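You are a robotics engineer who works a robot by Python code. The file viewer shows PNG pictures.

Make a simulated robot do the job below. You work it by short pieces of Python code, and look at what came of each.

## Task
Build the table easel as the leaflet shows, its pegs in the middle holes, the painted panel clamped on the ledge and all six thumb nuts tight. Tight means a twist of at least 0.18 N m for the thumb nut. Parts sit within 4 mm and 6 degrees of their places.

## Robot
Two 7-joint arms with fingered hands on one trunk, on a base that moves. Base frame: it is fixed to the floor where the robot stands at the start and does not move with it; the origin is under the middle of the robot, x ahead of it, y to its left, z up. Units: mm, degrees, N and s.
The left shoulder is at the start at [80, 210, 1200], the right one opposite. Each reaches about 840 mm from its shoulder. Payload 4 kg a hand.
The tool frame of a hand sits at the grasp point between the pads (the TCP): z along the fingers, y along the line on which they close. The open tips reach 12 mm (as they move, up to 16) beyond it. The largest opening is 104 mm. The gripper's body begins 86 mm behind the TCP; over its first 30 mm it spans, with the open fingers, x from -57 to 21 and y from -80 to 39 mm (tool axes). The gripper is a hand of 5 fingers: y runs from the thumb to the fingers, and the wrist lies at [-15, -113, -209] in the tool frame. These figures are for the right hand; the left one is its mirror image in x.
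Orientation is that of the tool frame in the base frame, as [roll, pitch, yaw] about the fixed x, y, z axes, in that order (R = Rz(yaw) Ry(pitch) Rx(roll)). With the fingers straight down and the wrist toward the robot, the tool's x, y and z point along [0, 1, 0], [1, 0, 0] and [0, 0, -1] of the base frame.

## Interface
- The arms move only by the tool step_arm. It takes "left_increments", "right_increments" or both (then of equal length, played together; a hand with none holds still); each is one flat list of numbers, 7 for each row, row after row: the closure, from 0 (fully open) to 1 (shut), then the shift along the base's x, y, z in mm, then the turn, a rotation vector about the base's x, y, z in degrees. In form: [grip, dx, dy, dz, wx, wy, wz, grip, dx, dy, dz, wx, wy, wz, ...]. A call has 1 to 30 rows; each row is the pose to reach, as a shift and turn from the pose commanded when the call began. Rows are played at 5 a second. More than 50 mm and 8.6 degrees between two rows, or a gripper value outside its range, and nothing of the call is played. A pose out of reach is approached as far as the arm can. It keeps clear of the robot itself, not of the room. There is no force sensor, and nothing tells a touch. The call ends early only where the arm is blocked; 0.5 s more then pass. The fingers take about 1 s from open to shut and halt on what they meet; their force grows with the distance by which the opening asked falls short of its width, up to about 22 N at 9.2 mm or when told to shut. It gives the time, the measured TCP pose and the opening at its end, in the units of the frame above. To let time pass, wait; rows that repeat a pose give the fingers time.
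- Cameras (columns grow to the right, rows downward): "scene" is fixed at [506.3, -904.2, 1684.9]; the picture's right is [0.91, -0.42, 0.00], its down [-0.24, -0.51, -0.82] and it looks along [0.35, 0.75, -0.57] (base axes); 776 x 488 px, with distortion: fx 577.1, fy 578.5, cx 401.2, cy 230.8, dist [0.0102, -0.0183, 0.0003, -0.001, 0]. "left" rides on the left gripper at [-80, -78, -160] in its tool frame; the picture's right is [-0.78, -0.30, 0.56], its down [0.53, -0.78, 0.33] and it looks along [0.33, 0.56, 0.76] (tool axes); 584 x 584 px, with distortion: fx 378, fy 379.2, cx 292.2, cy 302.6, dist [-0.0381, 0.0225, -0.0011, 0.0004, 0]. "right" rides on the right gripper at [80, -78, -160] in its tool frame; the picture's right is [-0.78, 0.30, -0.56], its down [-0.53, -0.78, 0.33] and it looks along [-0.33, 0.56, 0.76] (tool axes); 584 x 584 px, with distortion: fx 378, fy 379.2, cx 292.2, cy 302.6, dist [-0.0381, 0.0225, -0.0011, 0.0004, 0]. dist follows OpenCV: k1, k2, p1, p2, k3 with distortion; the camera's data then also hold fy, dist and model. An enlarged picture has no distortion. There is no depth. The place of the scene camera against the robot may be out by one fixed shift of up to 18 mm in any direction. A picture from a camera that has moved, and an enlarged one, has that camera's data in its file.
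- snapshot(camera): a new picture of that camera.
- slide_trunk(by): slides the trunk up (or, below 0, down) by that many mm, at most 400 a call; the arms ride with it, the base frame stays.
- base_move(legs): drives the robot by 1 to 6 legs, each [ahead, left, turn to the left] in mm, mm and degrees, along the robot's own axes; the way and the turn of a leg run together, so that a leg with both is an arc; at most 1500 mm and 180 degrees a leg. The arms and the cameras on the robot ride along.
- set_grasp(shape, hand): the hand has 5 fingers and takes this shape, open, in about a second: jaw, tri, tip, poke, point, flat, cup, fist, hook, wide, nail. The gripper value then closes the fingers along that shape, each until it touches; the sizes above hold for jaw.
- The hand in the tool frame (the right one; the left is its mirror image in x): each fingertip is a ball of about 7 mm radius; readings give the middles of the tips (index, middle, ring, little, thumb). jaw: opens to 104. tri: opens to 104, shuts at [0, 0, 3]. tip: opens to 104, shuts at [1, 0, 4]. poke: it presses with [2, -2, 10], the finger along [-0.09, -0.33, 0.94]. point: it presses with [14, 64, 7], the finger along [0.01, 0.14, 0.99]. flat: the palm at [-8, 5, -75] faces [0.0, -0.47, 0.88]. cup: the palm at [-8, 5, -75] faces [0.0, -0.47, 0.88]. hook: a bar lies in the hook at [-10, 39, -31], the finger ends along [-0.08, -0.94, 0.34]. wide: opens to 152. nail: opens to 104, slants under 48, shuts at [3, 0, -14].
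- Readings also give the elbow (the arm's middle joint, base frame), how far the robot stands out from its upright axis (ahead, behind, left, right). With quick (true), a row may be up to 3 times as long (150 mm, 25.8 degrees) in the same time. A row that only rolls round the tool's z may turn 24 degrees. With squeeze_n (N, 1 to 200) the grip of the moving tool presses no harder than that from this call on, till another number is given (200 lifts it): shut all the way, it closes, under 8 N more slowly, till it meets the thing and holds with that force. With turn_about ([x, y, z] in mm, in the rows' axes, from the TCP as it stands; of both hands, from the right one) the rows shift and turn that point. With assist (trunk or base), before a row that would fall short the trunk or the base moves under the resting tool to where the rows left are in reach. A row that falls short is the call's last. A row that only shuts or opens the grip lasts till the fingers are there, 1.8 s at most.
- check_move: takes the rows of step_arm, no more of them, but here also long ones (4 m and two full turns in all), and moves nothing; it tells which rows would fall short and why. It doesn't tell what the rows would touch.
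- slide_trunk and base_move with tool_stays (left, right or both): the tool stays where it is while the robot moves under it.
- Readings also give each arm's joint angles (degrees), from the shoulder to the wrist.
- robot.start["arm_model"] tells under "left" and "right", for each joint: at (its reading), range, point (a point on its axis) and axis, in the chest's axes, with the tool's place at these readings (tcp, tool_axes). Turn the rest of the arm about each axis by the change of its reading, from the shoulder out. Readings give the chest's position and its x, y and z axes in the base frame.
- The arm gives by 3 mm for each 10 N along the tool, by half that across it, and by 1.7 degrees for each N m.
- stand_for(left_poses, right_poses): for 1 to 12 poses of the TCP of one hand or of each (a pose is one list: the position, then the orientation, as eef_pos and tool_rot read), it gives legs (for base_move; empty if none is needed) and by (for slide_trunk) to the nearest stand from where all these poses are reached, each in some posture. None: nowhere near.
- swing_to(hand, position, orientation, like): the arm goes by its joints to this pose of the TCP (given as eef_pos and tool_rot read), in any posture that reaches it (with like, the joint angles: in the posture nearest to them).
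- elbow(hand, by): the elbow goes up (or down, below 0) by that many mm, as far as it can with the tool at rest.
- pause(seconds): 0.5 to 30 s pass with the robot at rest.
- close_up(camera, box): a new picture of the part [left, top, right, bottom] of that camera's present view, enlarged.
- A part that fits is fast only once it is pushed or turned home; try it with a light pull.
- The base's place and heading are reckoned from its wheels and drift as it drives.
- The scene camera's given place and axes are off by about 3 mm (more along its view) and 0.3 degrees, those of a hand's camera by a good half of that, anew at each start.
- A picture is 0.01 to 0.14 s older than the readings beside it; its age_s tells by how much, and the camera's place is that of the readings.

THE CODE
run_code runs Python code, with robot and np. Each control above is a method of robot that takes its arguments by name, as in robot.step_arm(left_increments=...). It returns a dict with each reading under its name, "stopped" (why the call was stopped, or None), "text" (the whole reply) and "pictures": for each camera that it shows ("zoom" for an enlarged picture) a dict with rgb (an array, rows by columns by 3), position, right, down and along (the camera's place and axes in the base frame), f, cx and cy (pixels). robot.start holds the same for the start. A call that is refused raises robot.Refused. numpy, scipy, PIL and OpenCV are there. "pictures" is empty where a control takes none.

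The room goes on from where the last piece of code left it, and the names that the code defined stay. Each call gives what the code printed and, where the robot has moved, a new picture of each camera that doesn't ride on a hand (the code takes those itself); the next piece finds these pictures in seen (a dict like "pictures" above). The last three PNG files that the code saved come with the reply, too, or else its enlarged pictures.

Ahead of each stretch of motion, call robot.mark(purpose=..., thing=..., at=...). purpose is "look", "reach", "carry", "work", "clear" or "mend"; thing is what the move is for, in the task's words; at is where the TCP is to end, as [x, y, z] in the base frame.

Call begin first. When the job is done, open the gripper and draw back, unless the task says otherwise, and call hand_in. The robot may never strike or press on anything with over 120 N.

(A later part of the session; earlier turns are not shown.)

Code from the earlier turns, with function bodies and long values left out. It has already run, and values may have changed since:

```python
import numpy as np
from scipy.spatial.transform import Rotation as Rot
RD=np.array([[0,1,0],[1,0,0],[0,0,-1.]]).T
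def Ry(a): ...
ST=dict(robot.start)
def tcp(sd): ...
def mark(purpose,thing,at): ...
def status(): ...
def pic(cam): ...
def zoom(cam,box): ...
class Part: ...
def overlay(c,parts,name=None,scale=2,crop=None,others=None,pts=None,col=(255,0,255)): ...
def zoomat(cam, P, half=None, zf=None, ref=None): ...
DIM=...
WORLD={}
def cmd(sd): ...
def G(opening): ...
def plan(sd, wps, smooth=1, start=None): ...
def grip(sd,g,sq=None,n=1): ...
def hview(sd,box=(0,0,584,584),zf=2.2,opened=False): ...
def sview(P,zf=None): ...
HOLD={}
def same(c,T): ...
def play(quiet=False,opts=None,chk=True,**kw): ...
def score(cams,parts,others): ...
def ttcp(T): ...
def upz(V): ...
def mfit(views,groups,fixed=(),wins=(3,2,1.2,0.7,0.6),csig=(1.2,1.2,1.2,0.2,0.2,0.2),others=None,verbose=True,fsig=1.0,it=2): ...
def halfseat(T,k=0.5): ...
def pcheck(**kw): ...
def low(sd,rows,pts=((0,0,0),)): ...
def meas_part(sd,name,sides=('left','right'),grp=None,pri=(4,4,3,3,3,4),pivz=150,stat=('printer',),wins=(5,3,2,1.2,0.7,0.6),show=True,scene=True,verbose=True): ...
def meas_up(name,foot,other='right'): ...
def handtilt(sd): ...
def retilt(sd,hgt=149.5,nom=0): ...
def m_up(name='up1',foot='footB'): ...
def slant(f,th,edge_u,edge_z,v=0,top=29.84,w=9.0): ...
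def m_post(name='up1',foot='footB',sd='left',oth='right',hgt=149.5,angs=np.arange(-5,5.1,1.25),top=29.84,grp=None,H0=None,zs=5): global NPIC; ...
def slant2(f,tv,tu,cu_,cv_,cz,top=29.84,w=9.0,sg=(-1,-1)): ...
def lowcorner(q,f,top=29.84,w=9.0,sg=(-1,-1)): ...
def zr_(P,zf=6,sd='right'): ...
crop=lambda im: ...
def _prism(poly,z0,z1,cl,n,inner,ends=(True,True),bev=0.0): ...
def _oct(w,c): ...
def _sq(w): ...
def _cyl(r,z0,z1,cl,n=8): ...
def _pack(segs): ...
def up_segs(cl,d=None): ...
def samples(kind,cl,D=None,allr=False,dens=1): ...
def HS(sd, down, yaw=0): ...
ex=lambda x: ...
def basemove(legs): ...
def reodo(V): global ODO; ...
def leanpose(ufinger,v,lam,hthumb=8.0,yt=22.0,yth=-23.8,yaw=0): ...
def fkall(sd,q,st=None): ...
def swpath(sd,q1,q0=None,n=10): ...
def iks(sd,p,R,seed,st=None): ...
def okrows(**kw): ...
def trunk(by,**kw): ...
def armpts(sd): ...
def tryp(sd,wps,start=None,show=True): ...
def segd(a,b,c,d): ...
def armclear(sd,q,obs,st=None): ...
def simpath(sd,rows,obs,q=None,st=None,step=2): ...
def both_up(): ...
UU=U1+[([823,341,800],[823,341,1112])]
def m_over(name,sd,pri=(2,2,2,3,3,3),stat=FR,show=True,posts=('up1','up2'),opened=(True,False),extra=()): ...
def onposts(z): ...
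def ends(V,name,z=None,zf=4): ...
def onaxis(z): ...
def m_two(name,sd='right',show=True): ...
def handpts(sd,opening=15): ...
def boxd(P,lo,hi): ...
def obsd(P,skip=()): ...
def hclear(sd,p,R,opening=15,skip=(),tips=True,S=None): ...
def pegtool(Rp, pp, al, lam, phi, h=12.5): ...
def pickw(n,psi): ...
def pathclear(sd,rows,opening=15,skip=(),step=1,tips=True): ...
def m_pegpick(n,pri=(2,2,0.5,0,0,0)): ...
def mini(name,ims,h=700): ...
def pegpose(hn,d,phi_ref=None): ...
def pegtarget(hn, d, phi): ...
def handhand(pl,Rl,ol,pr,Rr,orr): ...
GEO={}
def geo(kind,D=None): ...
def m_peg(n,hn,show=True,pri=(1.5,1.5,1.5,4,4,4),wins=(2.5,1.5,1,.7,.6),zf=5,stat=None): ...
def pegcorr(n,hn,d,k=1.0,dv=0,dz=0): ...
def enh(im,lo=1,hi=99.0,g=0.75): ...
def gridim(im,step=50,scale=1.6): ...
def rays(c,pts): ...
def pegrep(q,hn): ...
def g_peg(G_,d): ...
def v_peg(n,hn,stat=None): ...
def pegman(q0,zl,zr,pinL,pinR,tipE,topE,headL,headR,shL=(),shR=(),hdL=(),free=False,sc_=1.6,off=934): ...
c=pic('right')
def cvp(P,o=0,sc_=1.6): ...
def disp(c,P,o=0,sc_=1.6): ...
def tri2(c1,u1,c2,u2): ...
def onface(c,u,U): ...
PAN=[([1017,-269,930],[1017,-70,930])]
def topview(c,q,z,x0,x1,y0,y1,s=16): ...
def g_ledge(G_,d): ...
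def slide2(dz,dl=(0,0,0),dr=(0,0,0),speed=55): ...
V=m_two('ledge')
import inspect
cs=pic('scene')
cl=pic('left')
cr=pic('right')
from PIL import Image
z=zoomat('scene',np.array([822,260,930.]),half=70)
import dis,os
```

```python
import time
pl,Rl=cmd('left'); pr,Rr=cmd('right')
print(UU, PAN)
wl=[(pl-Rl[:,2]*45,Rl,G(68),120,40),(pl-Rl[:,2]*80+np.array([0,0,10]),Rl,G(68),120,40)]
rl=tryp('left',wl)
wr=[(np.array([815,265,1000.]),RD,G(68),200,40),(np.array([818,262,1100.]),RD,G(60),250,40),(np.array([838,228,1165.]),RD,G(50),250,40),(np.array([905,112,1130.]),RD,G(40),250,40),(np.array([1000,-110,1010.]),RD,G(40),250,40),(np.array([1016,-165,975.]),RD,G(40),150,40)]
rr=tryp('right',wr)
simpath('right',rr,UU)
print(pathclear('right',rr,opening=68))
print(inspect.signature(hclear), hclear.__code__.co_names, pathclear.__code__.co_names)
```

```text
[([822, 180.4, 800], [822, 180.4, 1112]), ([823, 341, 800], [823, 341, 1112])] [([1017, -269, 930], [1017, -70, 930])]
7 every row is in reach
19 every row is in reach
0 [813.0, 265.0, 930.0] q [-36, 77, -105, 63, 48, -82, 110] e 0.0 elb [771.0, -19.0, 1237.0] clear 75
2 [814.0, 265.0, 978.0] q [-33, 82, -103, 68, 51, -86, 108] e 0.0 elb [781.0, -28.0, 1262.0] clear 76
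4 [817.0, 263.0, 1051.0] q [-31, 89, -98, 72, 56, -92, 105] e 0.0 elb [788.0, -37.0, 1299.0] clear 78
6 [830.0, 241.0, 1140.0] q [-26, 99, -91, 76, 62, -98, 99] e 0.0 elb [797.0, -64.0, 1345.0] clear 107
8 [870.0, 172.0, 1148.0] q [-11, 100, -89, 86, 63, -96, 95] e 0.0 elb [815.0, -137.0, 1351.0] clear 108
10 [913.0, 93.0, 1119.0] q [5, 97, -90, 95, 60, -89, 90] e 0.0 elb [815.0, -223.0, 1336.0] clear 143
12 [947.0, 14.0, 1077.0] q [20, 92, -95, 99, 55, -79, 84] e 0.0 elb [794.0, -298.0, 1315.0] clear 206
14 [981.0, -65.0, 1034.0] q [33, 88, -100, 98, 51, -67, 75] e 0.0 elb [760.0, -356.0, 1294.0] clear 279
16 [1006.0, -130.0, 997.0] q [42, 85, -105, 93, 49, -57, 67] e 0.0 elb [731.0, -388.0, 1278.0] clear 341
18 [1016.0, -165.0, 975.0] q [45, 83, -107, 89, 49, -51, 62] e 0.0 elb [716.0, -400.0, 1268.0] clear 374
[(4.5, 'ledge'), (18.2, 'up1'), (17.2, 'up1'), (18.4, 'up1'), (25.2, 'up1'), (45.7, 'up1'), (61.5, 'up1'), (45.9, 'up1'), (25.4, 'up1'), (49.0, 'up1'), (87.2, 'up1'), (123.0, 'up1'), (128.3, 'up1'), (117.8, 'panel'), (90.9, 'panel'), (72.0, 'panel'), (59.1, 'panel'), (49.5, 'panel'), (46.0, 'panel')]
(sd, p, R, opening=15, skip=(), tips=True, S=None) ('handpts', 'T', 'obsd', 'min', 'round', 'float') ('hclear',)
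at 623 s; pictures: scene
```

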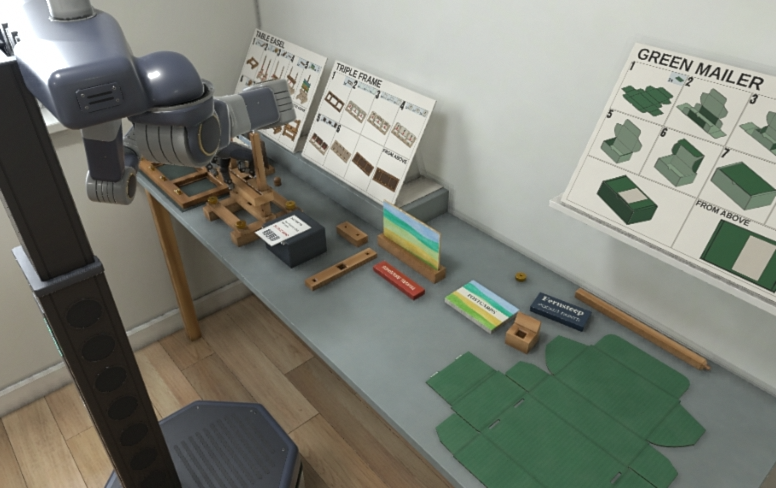

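```python
mark('clear','ledge',pl-Rl[:,2]*80)
play(left=[(pl,Rl,G(68))]*2,right=[(pr,Rr,G(68))]*2)
HOLD.pop('right',None)
status()
rl=plan('left',wl); rr=plan('right',wr)
mark('reach','painted panel',[1016,-169,915])
play(left=rl,right=rr)
status()
cl=pic('left'); cr=pic('right')
mini('a.png',[cl['rgb'],cr['rgb']],h=700)
z=zoomat('scene',np.array([822,260,900.]),half=70)
Image.fromarray(z['rgb']).save('b.png')
```

```text
left at [813.3, 359.2, 918.6] off [-0.1, 1.9, 1.8] [-0.0, -0.23, -0.08] open 67.0 q [92, 14, -41, 79, 72, -98, -27] t 624.4
right at [811.4, 266.5, 916.7] off [-1.2, 1.2, -1.8] [0.11, -0.0, -0.34] open 69.0 q [-37, 76, -106, 62, 48, -82, 111] t 624.4
left [813.28 359.16 918.6 ] rot [-55.     0.05  -0.61] open 67.0 tri q [92, 14, -41, 79, 72, -98, -27] elb [509.0, 307.0, 1006.0]
right [811.45 266.46 916.7 ] rot [-1.4  -0.39 -0.66] open 69.0 tri q [-37, 76, -106, 62, 48, -82, 111] elb [769.0, -18.0, 1232.0]
stand [ 444.34   37.42   -0.27 1299.3 ] t 624.4
left at [813.3, 425.8, 973.7] off [-0.5, 3.0, 1.0] [-0.0, -0.23, -0.18] open 67.0 q [90, 29, -40, 74, 82, -102, -22] t 628.9
right at [1014.4, -163.9, 971.8] off [-1.6, 1.1, -3.2] [-0.1, 0.1, -0.27] open 41.6 q [46, 83, -108, 91, 48, -51, 64] t 628.9
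left [813.34 425.85 973.7 ] rot [-55.     0.09  -0.7 ] open 67.0 tri q [90, 29, -40, 74, 82, -102, -22] elb [513.0, 381.0, 1030.0]
right [1014.4  -163.89  971.8 ] rot [-0.1   0.1  -0.27] open 41.6 tri q [46, 83, -108, 91, 48, -51, 64] elb [717.0, -401.0, 1272.0]
stand [ 444.34   37.42   -0.27 1299.9 ] t 628.9
at 629 s; pictures: scene, a.png, b.png
```

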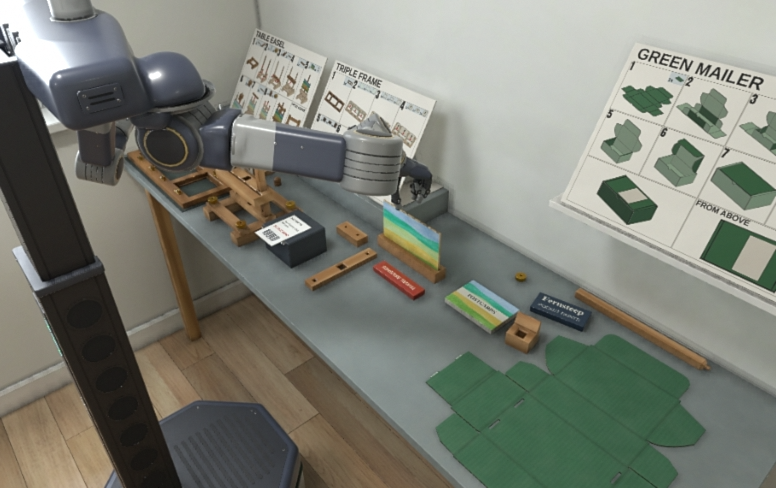

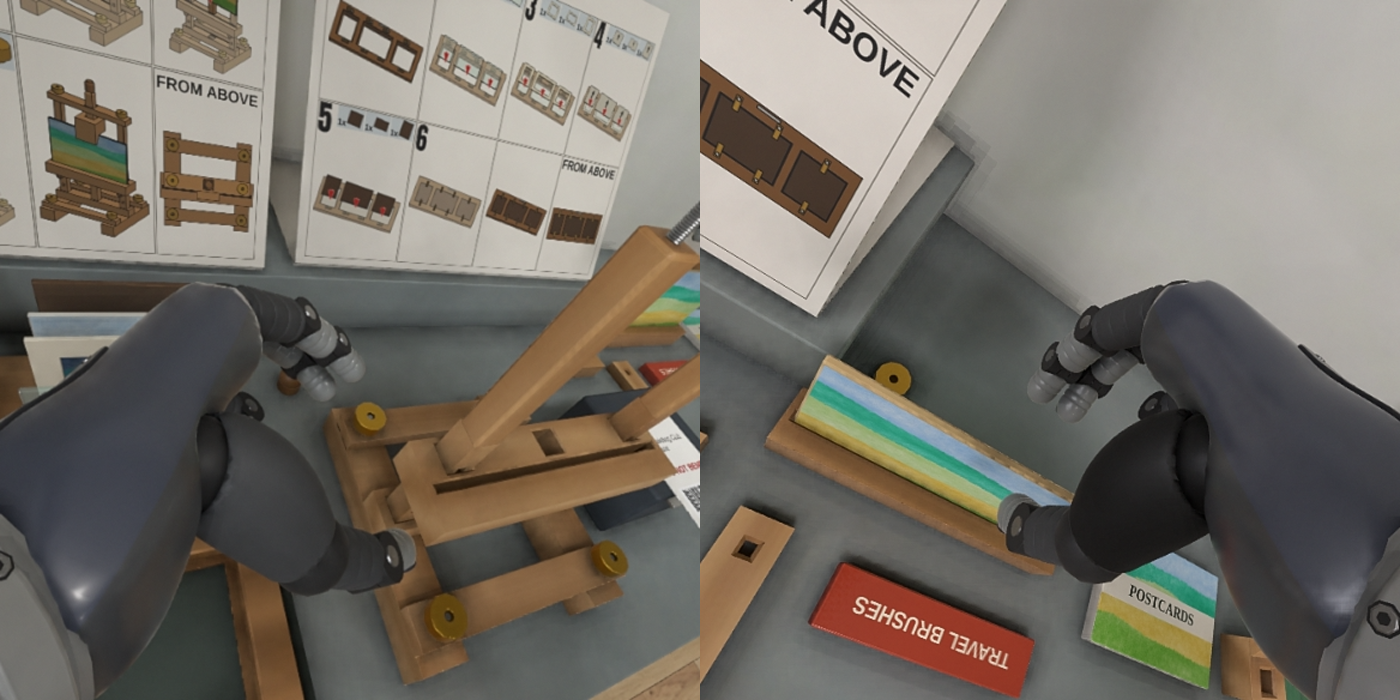

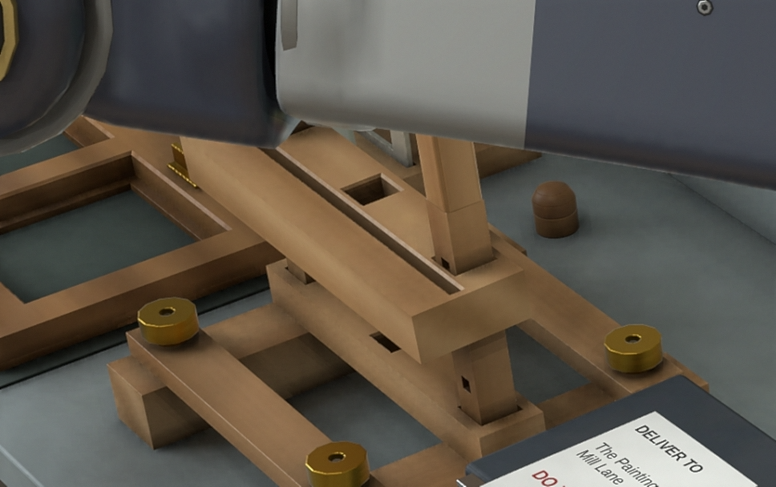

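```python
z1=zoom('left',[20,50,140,210]); z2=zoom('left',[120,50,240,210]); 
z3=zoomat('scene',np.array([1110,470,1000.]),half=50)
mini('a.png',[z1['rgb'],z2['rgb']],h=900)
Image.fromarray(z3['rgb']).save('b.png')
VL=hview('left',opened=True); VR=hview('right',opened=True)
print(type(VL),len(VL),VL[0].keys())
```

```text
<class 'list'> 9 dict_keys(['position', 'right', 'down', 'along', 'f', 'cx', 'cy', 'age_s', 'rgb', 'cam', 'rawp', 'rawR', 'tp', 'tR', 'epoch', 'mask'])
at 629 s; pictures: a.png, b.png
```

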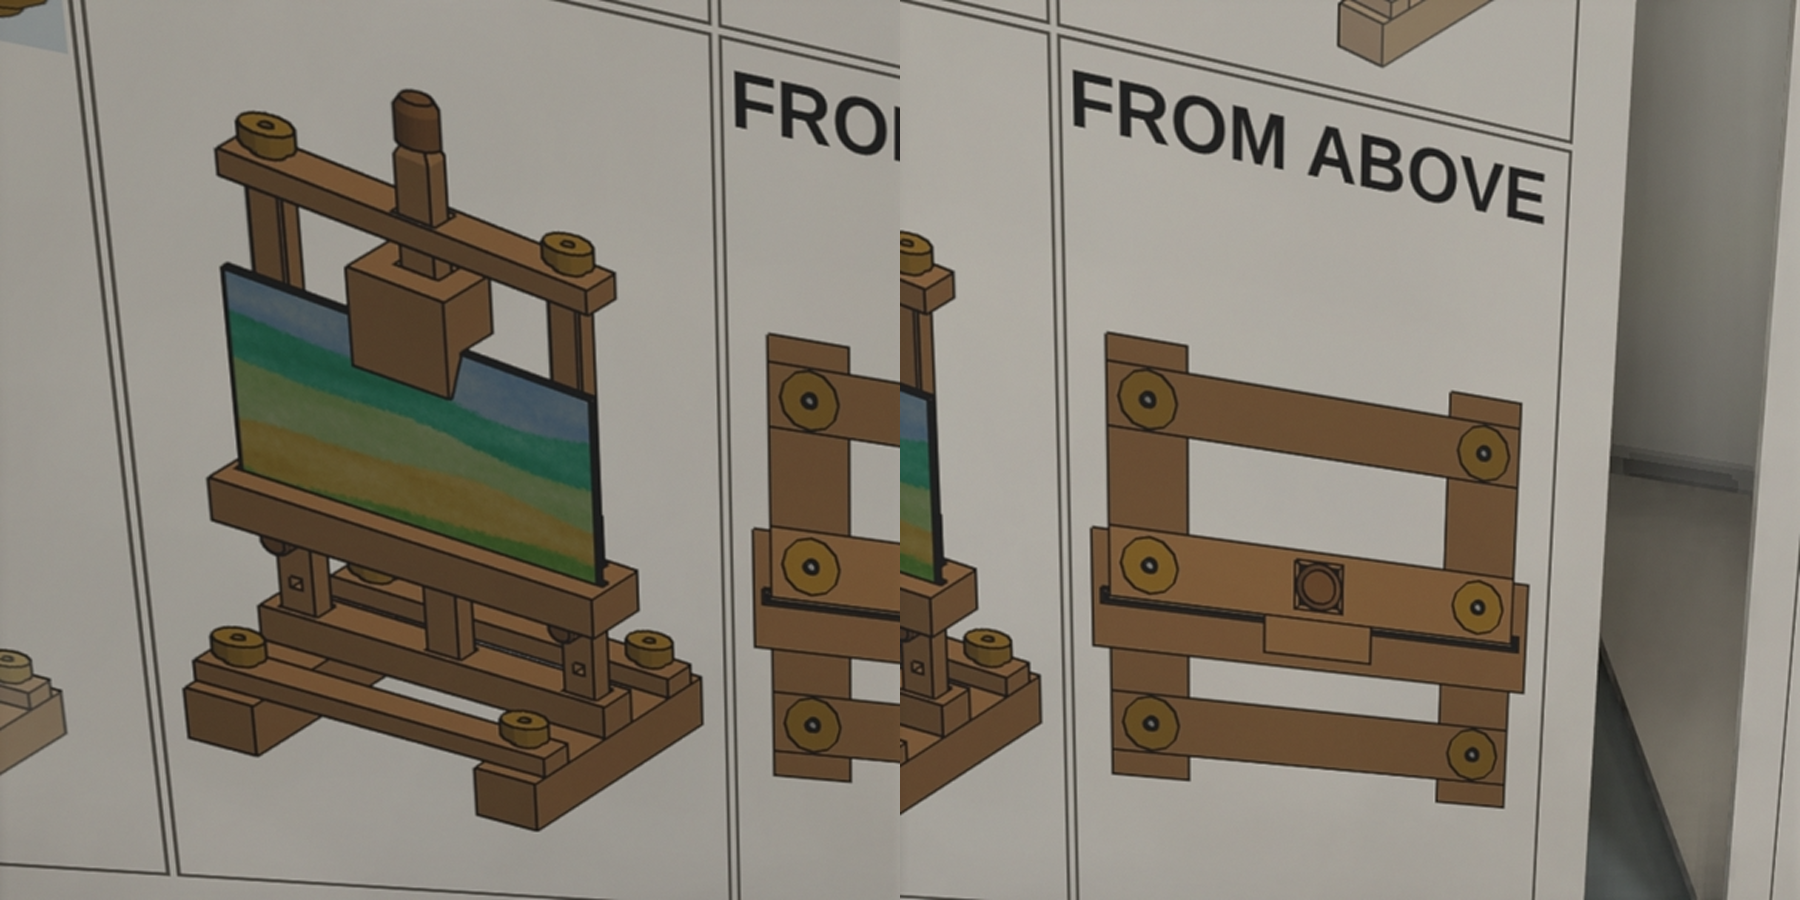

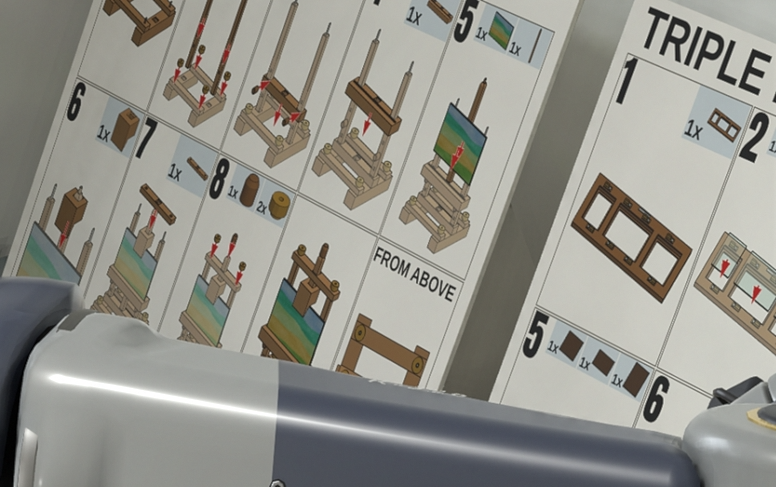

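```python
print(mfit.__doc__)
WORLD['up1']=Part('up1','up',[821.7,180.5,804.4],yaw=-0.5); WORLD['up2']=Part('up2','up',[823.3,340.7,804.4],yaw=-0.5)
SP=sview(np.array([1016,-169,870.]),zf=3.5)
print(type(SP), len(SP))
V=mfit([VR,SP],[(['panel'],(2,2,2,1,1,1)),(['holder'],(2,2,.1,.01,.01,1)),(['top'],(2,2,.1,.01,.01,1)),(['nut6'],(4,4,.1,.01,.01,20))],fixed=['brush'],csig=(2,2,2,.2,.2,.2))
for n in ['panel','holder','top','nut6']: print(n,WORLD[n].p.round(1),Rot.from_matrix(WORLD[n].R).as_euler('xyz',degrees=True).round(2))
c=same(pic('right'),V[0])
overlay(c,[WORLD[n] for n in ['panel','holder','top','nut6','brush']],'a.png',scale=2)
overlay(V[1][0],[WORLD[n] for n in ['panel','holder','top','nut6','brush']],'b.png',scale=2)
```

```text
views: lists of tiles; groups: (names, prior6[, pivot]); updates WORLD; returns views with fitted camera noise
<class 'dict'> 10
Traceback (most recent call last):
  File "code313", line 5, in <module>
    V=mfit([VR,SP],[(['panel'],(2,2,2,1,1,1)),(['holder'],(2,2,.1,.01,.01,1)),(['top'],(2,2,.1,.01,.01,1)),(['nut6'],(4,4,.1,.01,.01,20))],fixed=['brush'],csig=(2,2,2,.2,.2,.2))
  File "code129", line 12, in mfit
    if T[0]['cam']!='scene': X[i]=T[0].get('x',np.zeros(6)); SG[i]=csig
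       ~^^^
KeyError: 0
at 629 s; pictures: 5431_zoom.png
```

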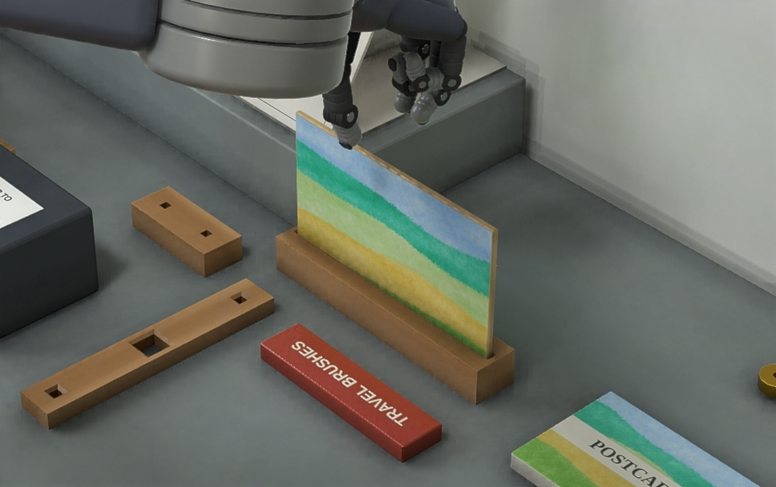

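```python
V=mfit([VR,[SP]],[(['panel'],(2,2,2,1,1,1)),(['holder'],(2,2,.1,.01,.01,1)),(['top'],(2,2,.1,.01,.01,1)),(['nut6'],(4,4,.1,.01,.01,20))],fixed=['brush'],csig=(2,2,2,.2,.2,.2))
for n in ['panel','holder','top','nut6']: print(n,WORLD[n].p.round(1),Rot.from_matrix(WORLD[n].R).as_euler('xyz',degrees=True).round(2))
c=same(pic('right'),V[0])
overlay(c,[WORLD[n] for n in ['panel','holder','top','nut6','brush']],'a.png',scale=2)
overlay(V[1][0],[WORLD[n] for n in ['panel','holder','top','nut6','brush']],'b.png',scale=2)
```

```text
right [1.45, 0.46, -0.36, -0.04, 0.09, -0.13] {'panel': (172, 0.07), 'holder': (133, 0.07), 'nut6': (87, 0.03), 'top': (49, 0.15), 'brush': (118, 0.16)}
  scene [0.0, 0.0, 0.0, 0.0, 0.0, 0.0] {'panel': (145, 0.11), 'holder': (106, 0.19), 'top': (238, 0.12), 'brush': (129, 0.3)}
   panel [1017.44, -169.5, 810.14] [0.02, -0.35, 0.11] d [0.62, 0.25, 0.19, 0.02, -0.35, 0.08] sd [0.34, 0.18, 0.27, 0.09, 0.22, 0.06]
   holder [1016.69, -170.18, 799.94] [0.0, 0.0, 0.1] d [0.37, 0.24, -0.01, 0.0, 0.0, -0.08] sd [0.1, 0.13, 0.09, 0.01, 0.01, 0.06]
   top [864.24, -89.01, 800.01] [-0.0, -0.0, 90.04] d [0.21, 0.22, 0.05, 0.0, -0.0, -0.07] sd [0.09, 0.1, 0.08, 0.01, 0.01, 0.07]
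   nut6 [1076.38, -109.58, 799.95] [-0.0, -0.0, 7.22] d [-1.62, 2.42, 0.0, -0.0, -0.0, 7.22] sd [0.25, 0.14, 0.1, 0.01, 0.01, 2.19]
panel [1017.4 -169.5  810.1] [ 0.02 -0.35  0.11]
holder [1016.7 -170.2  799.9] [0.  0.  0.1]
top [864.2 -89.  800. ] [-0.   -0.   90.04]
nut6 [1076.4 -109.6  800. ] [-0.   -0.    7.22]
at 629 s; pictures: a.png, b.png
```

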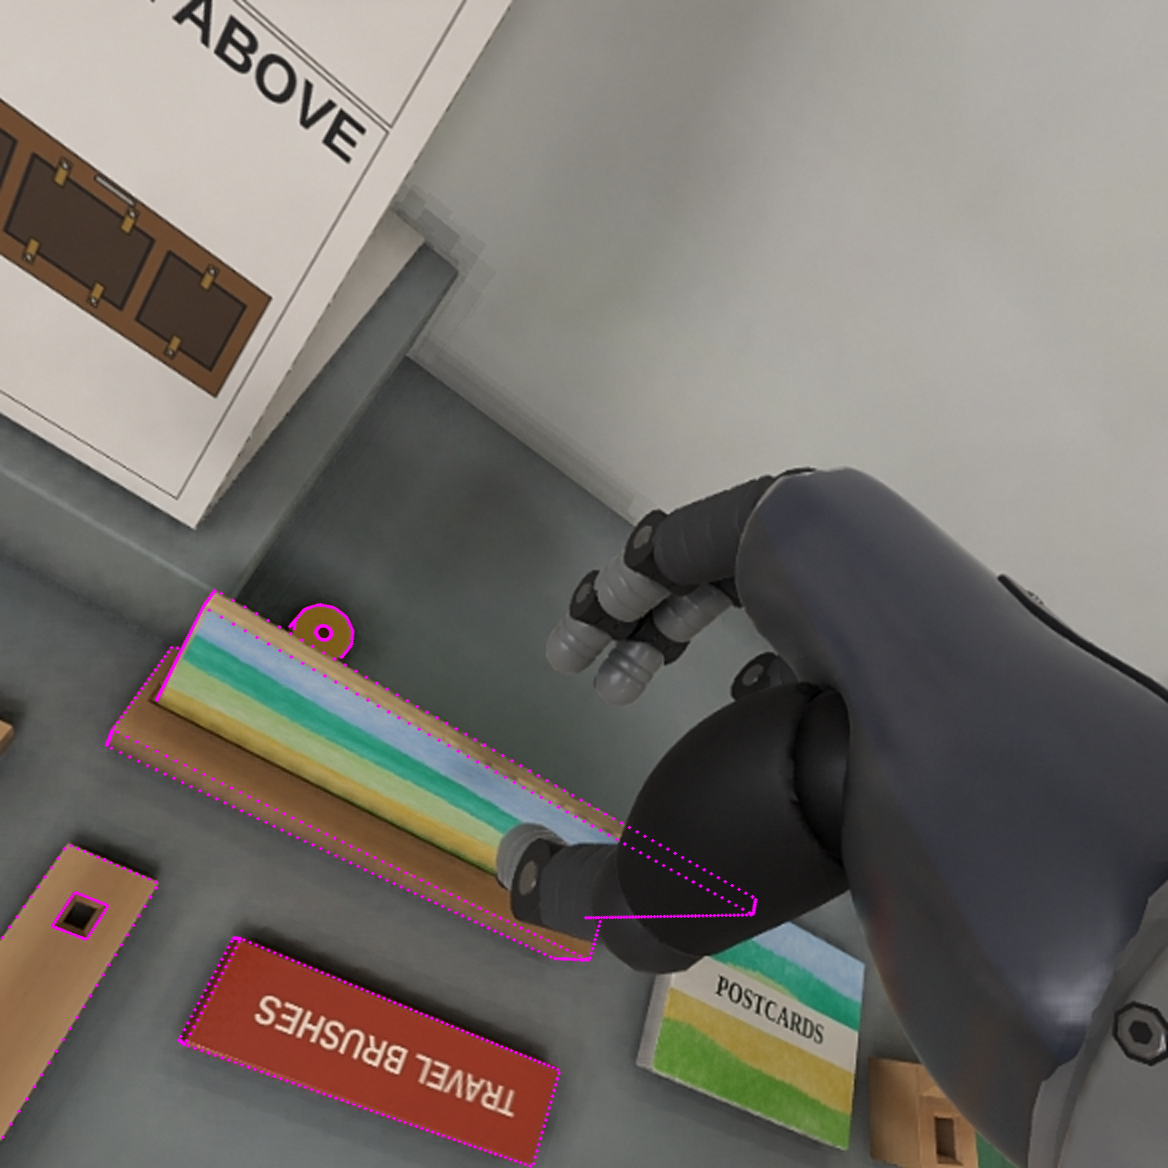

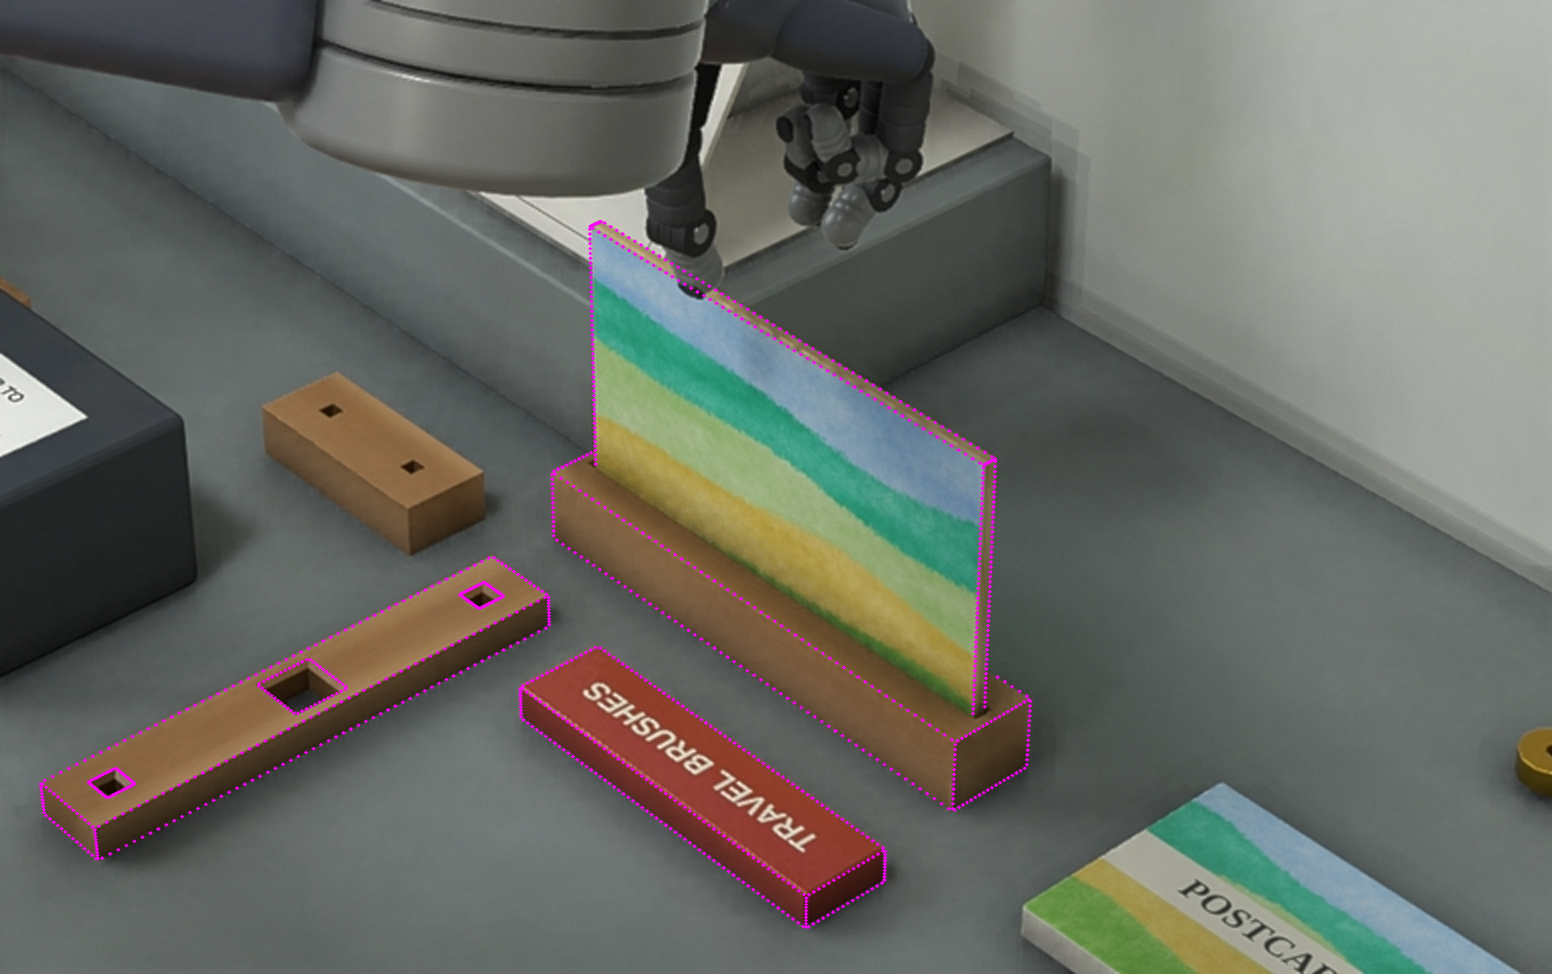

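```python
halfseat(V[0],0.8); print(cmd('right')[0], ST['right_fingertips'])
pg=np.array([1017.4,-169.5,915.])
mark('reach','painted panel',pg)
rr=plan('right',[(pg+[0,0,25],RD,G(34),100,40),(pg,RD,G(28),70,40)])
play(right=rr)
VR=hview('right',opened=True)
V=mfit([VR,[sview(np.array([1016,-169,870.]),zf=3.5)]],[(['panel'],(.3,.3,.3,.2,.2,.2))],fixed=['brush','holder','top'],csig=(2,2,2,.2,.2,.2))
print(ttcp(V[0]))
c=same(pic('right'),V[0])
overlay(c,[WORLD[n] for n in ['panel','holder','top','nut6','brush']],'a.png',scale=1.5)
```

```text
[1013.44 -163.59  973.25] [[9.5, 28.3, 3.9], [-9.1, 27.1, 3.0], [-25.5, -6.6, -56.2], [-37.2, -7.6, -61.5], [0.0, -28.1, 3.2]]
right at [1017.4, -170.8, 914.6] off [0.0, -1.3, -0.4] [0.1, 0.1, 0.03] open 27.4 q [45, 76, -112, 84, 41, -45, 65] t 630.4
  right [1.06, 0.11, -0.23, -0.05, 0.04, -0.09] {'panel': (129, 0.05), 'holder': (129, 0.1), 'top': (46, 0.19), 'brush': (95, 0.26)}
  scene [0.0, 0.0, 0.0, 0.0, 0.0, 0.0] {'panel': (122, 0.13), 'brush': (129, 0.29), 'holder': (105, 0.2), 'top': (238, 0.12)}
   panel [1017.33, -169.54, 810.25] [0.1, -0.36, 0.08] d [-0.1, -0.04, 0.11, 0.08, -0.01, -0.03] sd [0.19, 0.13, 0.19, 0.08, 0.12, 0.05]
(array([1016.45, -169.77,  916.  ]), array([[-0.,  1., -0.],
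       [ 1.,  0.,  0.],
       [ 0., -0., -1.]]))
at 630 s; pictures: scene, a.png
```

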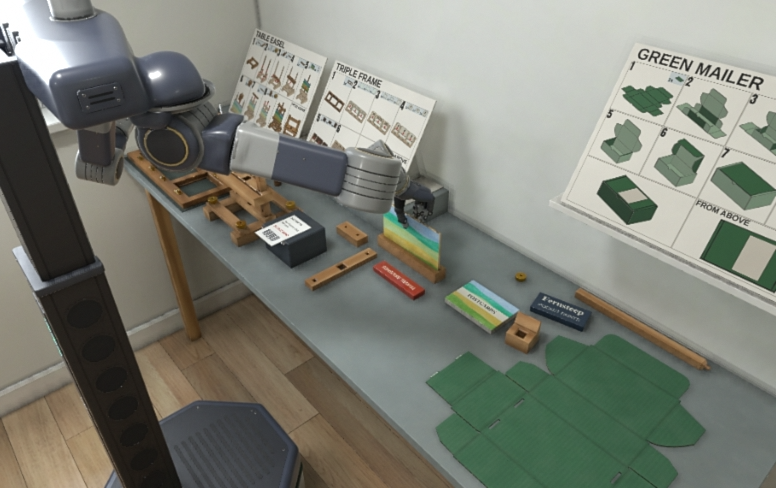

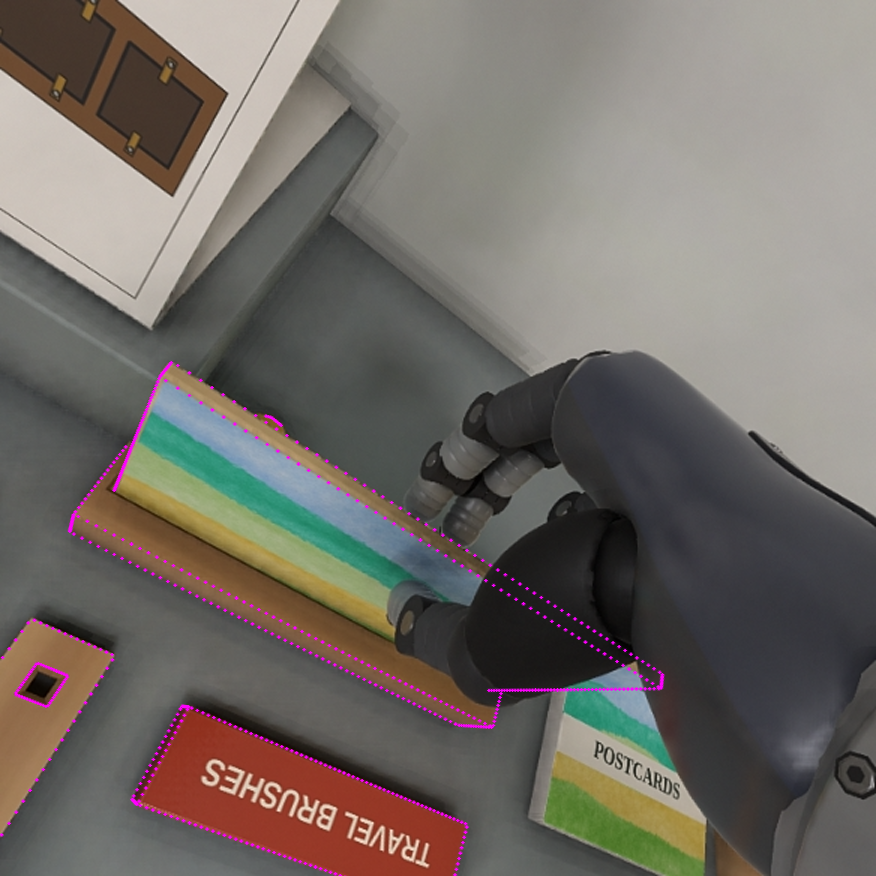

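```python
halfseat(V[0],0.5)
grip('right',1.0,14)
p,R=cmd('right')
mark('carry','painted panel',[806.7,260.7,1022])
play(right=plan('right',[(p+[0,0,12],R,1.0,40,40),(p+[0,0,45],R,1.0,80,40)]))
print(ST['right_fingertips'])
WORLD['panel']=Part('panel','panel',WORLD['panel'].p+[0,0,45],R=WORLD['panel'].R)
VR=hview('right'); SP=sview(np.array([1016,-169,900.]),zf=3.5)
V=mfit([VR,[SP]],[(['panel'],(3,3,3,3,3,3),np.array([1017,-169.5,957.]))],fixed=['brush','holder','top'],csig=(2,2,2,.2,.2,.2),wins=(5,3,2,1.2,.7,.6))
c=same(pic('right'),V[0])
overlay(c,[WORLD[n] for n in ['panel','holder','top','nut6','brush']],'a.png',scale=1.5)
overlay(V[1][0],[WORLD[n] for n in ['panel','holder']],'b.png',scale=2)
```

```text
right at [1018.7, -169.1, 915.1] off [1.8, 0.6, -0.4] [-0.0, -0.08, -0.09] open 2.1 q [45, 76, -112, 84, 41, -45, 65] t 633.1
  tips [[8.2, 5.9, 2.9], [-7.6, 6.5, 3.8], [-25.3, -5.3, -64.4], [-37.7, -6.3, -69.0], [1.2, -9.5, 1.7]]
right at [1017.8, -168.8, 960.6] off [0.9, 0.8, 0.1] [0.1, 0.02, -0.09] open 2.3 q [46, 82, -109, 89, 48, -49, 63] t 634.6
[[9.9, 5.8, 4.0], [-7.6, 6.5, 3.8], [-26.3, -4.9, -65.3], [-37.8, -5.6, -70.9], [1.2, -9.5, 1.7]]
  right [1.83, -0.45, -0.46, 0.07, 0.04, 0.04] {'panel': (223, 0.13), 'holder': (155, 0.08), 'top': (45, 0.15), 'brush': (118, 0.16)}
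  scene [0.0, 0.0, 0.0, 0.0, 0.0, 0.0] {'panel': (95, 0.28), 'brush': (114, 0.2), 'holder': (111, 0.18), 'top': (237, 0.13)}
   panel [1017.86, -165.9, 855.42] [1.26, -0.82, 0.21] d [-0.29, 1.58, 0.14, 1.16, -0.46, 0.14] sd [0.27, 0.22, 0.29, 0.1, 0.1, 0.07]
at 635 s; pictures: scene, a.png, b.png
```

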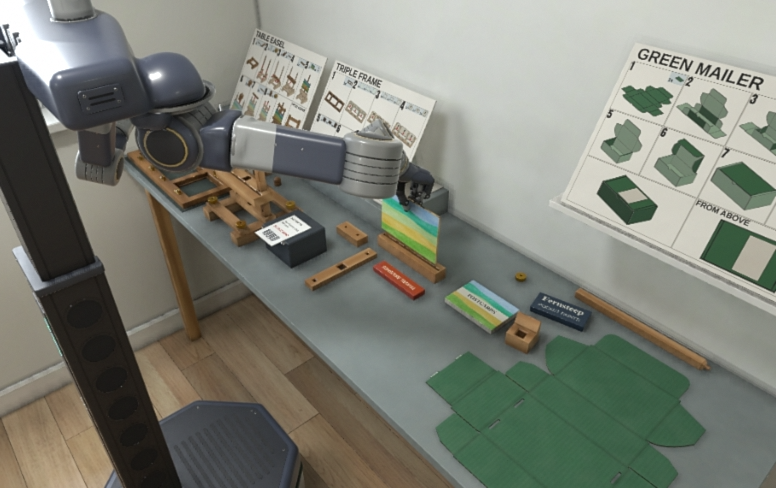

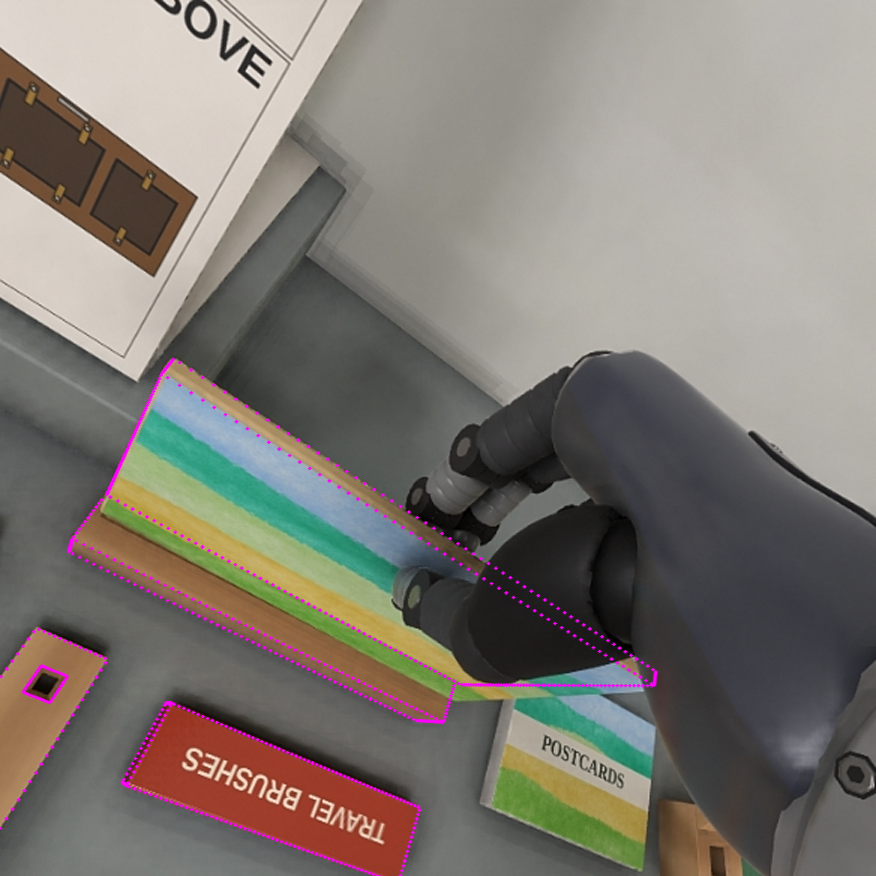

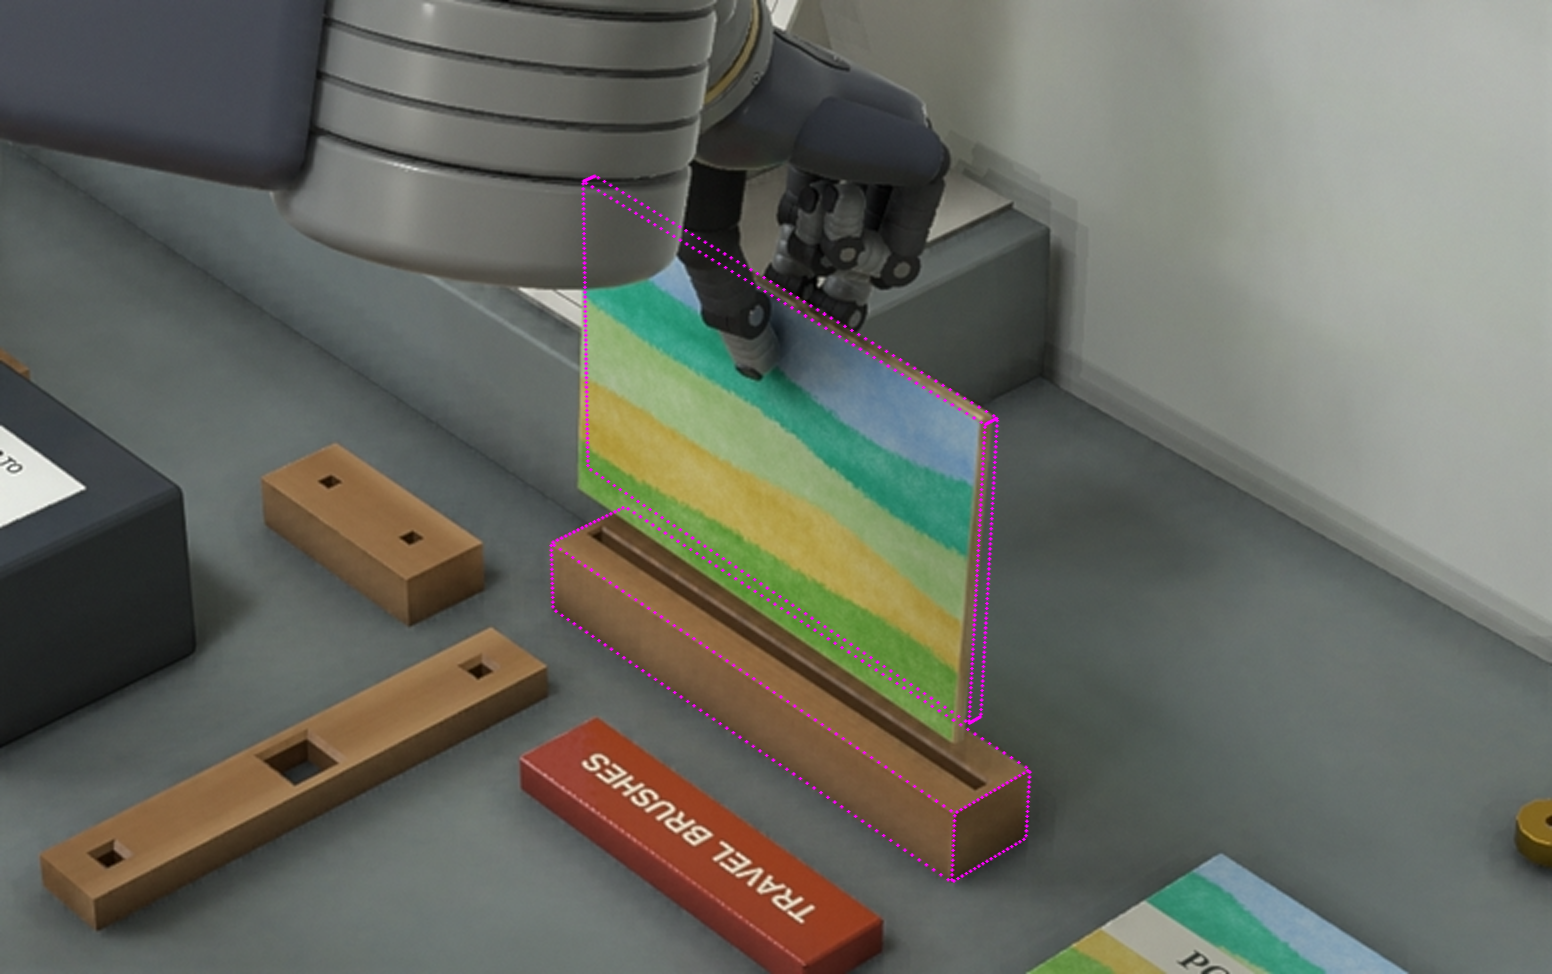

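```python
P0=WORLD['panel']; topc=P0.p+P0.R[:,2]*DIM['panel']['H']
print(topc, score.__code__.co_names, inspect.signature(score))
res=[]
for H in (124,126,128,130):
  for a in (2,4):
    DIM['panel']['H']=H
    R=Ry(a); WORLD['panel']=Part('panel','panel',topc-R[:,2]*H,R=R)
    print('H',H,a)
    V=mfit([VR,[SP]],[(['panel'],(3,3,3,3,3,3),np.array([1017,-169.5,957.]))],fixed=['brush','holder','top'],csig=(2,2,2,.2,.2,.2),wins=(3,2,1.2,.7,.6))
```

```text
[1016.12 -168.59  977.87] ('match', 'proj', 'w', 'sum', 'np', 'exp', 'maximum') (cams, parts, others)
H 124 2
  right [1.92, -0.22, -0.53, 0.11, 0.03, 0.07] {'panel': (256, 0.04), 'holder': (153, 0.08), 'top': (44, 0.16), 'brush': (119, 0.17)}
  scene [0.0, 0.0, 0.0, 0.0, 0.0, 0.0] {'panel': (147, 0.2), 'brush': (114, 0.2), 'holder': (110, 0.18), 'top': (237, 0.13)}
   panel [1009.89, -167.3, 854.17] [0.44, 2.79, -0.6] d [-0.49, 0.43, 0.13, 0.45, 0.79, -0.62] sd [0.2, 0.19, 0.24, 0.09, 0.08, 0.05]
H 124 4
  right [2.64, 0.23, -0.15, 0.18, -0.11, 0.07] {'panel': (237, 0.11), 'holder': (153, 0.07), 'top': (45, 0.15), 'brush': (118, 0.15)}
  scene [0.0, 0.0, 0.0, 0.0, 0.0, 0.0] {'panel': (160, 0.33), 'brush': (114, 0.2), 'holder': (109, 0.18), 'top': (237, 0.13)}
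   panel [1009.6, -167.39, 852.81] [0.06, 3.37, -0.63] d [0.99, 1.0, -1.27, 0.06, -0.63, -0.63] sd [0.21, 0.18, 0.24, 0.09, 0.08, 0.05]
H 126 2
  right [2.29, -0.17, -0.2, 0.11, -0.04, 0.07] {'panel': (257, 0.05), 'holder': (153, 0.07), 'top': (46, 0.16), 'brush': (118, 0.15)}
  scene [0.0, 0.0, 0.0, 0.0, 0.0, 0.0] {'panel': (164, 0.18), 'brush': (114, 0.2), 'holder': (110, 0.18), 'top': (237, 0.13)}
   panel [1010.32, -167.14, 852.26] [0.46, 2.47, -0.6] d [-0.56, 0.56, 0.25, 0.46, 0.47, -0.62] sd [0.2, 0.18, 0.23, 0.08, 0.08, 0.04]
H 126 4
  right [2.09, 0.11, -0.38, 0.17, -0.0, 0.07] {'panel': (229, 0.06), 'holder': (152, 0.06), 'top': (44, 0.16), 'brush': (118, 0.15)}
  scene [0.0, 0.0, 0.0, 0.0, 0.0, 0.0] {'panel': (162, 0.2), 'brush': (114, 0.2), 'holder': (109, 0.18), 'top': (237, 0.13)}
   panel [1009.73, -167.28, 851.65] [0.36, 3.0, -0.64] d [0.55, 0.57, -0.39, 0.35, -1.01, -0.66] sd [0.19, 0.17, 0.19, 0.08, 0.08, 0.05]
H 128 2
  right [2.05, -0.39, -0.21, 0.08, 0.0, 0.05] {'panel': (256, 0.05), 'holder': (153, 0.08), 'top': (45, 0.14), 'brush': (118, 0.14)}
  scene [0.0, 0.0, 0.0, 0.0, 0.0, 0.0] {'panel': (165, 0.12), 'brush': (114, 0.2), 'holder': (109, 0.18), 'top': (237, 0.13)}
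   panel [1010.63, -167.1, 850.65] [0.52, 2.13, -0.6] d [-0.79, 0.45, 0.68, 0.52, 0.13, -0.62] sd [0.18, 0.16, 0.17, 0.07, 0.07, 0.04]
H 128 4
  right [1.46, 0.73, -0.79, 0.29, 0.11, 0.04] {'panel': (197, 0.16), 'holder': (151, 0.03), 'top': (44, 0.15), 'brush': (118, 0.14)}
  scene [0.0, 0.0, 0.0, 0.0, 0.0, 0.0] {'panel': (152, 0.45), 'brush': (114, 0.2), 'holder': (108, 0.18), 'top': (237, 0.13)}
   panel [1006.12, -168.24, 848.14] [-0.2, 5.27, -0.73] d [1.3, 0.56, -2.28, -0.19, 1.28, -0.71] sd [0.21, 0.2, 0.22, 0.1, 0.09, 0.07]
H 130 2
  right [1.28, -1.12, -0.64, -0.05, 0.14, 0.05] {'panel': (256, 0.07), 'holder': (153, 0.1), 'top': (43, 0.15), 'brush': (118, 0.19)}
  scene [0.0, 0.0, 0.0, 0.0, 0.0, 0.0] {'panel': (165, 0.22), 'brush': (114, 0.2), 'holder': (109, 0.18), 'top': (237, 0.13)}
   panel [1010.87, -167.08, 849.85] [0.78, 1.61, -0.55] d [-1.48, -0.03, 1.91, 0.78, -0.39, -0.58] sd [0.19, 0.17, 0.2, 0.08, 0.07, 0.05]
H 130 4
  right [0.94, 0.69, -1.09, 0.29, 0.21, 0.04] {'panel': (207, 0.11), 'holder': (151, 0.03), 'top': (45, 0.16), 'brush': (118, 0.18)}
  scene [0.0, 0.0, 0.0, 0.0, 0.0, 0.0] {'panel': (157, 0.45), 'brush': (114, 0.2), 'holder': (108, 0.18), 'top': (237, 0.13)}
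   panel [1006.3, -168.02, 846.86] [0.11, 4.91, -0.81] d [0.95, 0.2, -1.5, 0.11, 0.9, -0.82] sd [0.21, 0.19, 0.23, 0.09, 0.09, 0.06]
at 635 s; pictures: none, as the robot has not moved
```

```python
DIM['panel']['H']=127.8; R=Ry(2.1); WORLD['panel']=Part('panel','panel',topc-R[:,2]*127.8,R=R)
for W in (4.0,4.5,5.0,5.5):
    DIM['panel']['W']=W; P0=WORLD['panel']; WORLD['panel']=Part('panel','panel',P0.p,R=P0.R); print('W',W)
    V=mfit([VR,[SP]],[(['panel'],(3,3,3,3,3,3),np.array([1017,-169.5,957.]))],fixed=['brush','holder','top'],csig=(2,2,2,.2,.2,.2),wins=(2,1.2,.7,.6))
P0=WORLD['panel']
c1=same(zoomat('right',P0.p+P0.R@[0,99,100],half=45),V[0])
c2=zoomat('scene',P0.p+P0.R@[0,-99,64],zf=7)
overlay(c1,[P0],'a.png',scale=1.5); overlay(c2,[P0],'b.png',scale=1.5)
mini('c.png',[c1['rgb'],c2['rgb']],h=700)
```

```text
W 4.0
  right [1.17, -1.39, -0.47, -0.08, 0.02, 0.01] {'panel': (202, 0.1), 'holder': (129, 0.14), 'top': (37, 0.22), 'brush': (103, 0.36)}
  scene [0.0, 0.0, 0.0, 0.0, 0.0, 0.0] {'panel': (158, 0.34), 'brush': (114, 0.2), 'holder': (109, 0.18), 'top': (237, 0.13)}
   panel [1009.93, -167.65, 850.45] [0.55, 2.45, -0.39] d [-0.87, -0.13, 0.24, 0.55, 0.34, -0.42] sd [0.24, 0.21, 0.22, 0.1, 0.09, 0.05]
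W 4.5
  right [1.08, -0.57, -0.05, 0.03, 0.05, 0.07] {'panel': (241, 0.1), 'holder': (129, 0.14), 'top': (36, 0.35), 'brush': (113, 0.38)}
  scene [0.0, 0.0, 0.0, 0.0, 0.0, 0.0] {'panel': (164, 0.22), 'brush': (114, 0.2), 'holder': (109, 0.18), 'top': (237, 0.13)}
   panel [1009.43, -167.99, 851.33] [0.59, 2.36, -0.38] d [-0.66, -0.41, 0.89, 0.04, -0.08, 0.01] sd [0.21, 0.19, 0.19, 0.08, 0.08, 0.05]
W 5.0
  right [1.56, -0.62, -0.05, 0.03, -0.01, 0.07] {'panel': (257, 0.15), 'holder': (129, 0.13), 'top': (37, 0.38), 'brush': (116, 0.38)}
  scene [0.0, 0.0, 0.0, 0.0, 0.0, 0.0] {'panel': (163, 0.14), 'brush': (114, 0.2), 'holder': (109, 0.18), 'top': (237, 0.13)}
   panel [1009.79, -167.68, 851.16] [0.54, 2.35, -0.5] d [0.34, 0.4, -0.16, -0.06, -0.01, -0.12] sd [0.21, 0.18, 0.19, 0.08, 0.08, 0.05]
W 5.5
  right [1.91, -0.57, -0.24, 0.04, -0.01, 0.07] {'panel': (256, 0.11), 'holder': (129, 0.12), 'top': (32, 0.37), 'brush': (117, 0.36)}
  scene [0.0, 0.0, 0.0, 0.0, 0.0, 0.0] {'panel': (164, 0.12), 'brush': (114, 0.2), 'holder': (109, 0.18), 'top': (237, 0.13)}
   panel [1010.26, -167.32, 850.86] [0.51, 2.29, -0.59] d [0.35, 0.4, -0.29, -0.03, -0.06, -0.09] sd [0.2, 0.17, 0.18, 0.08, 0.07, 0.05]
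at 635 s; pictures: a.png, b.png, c.png
```

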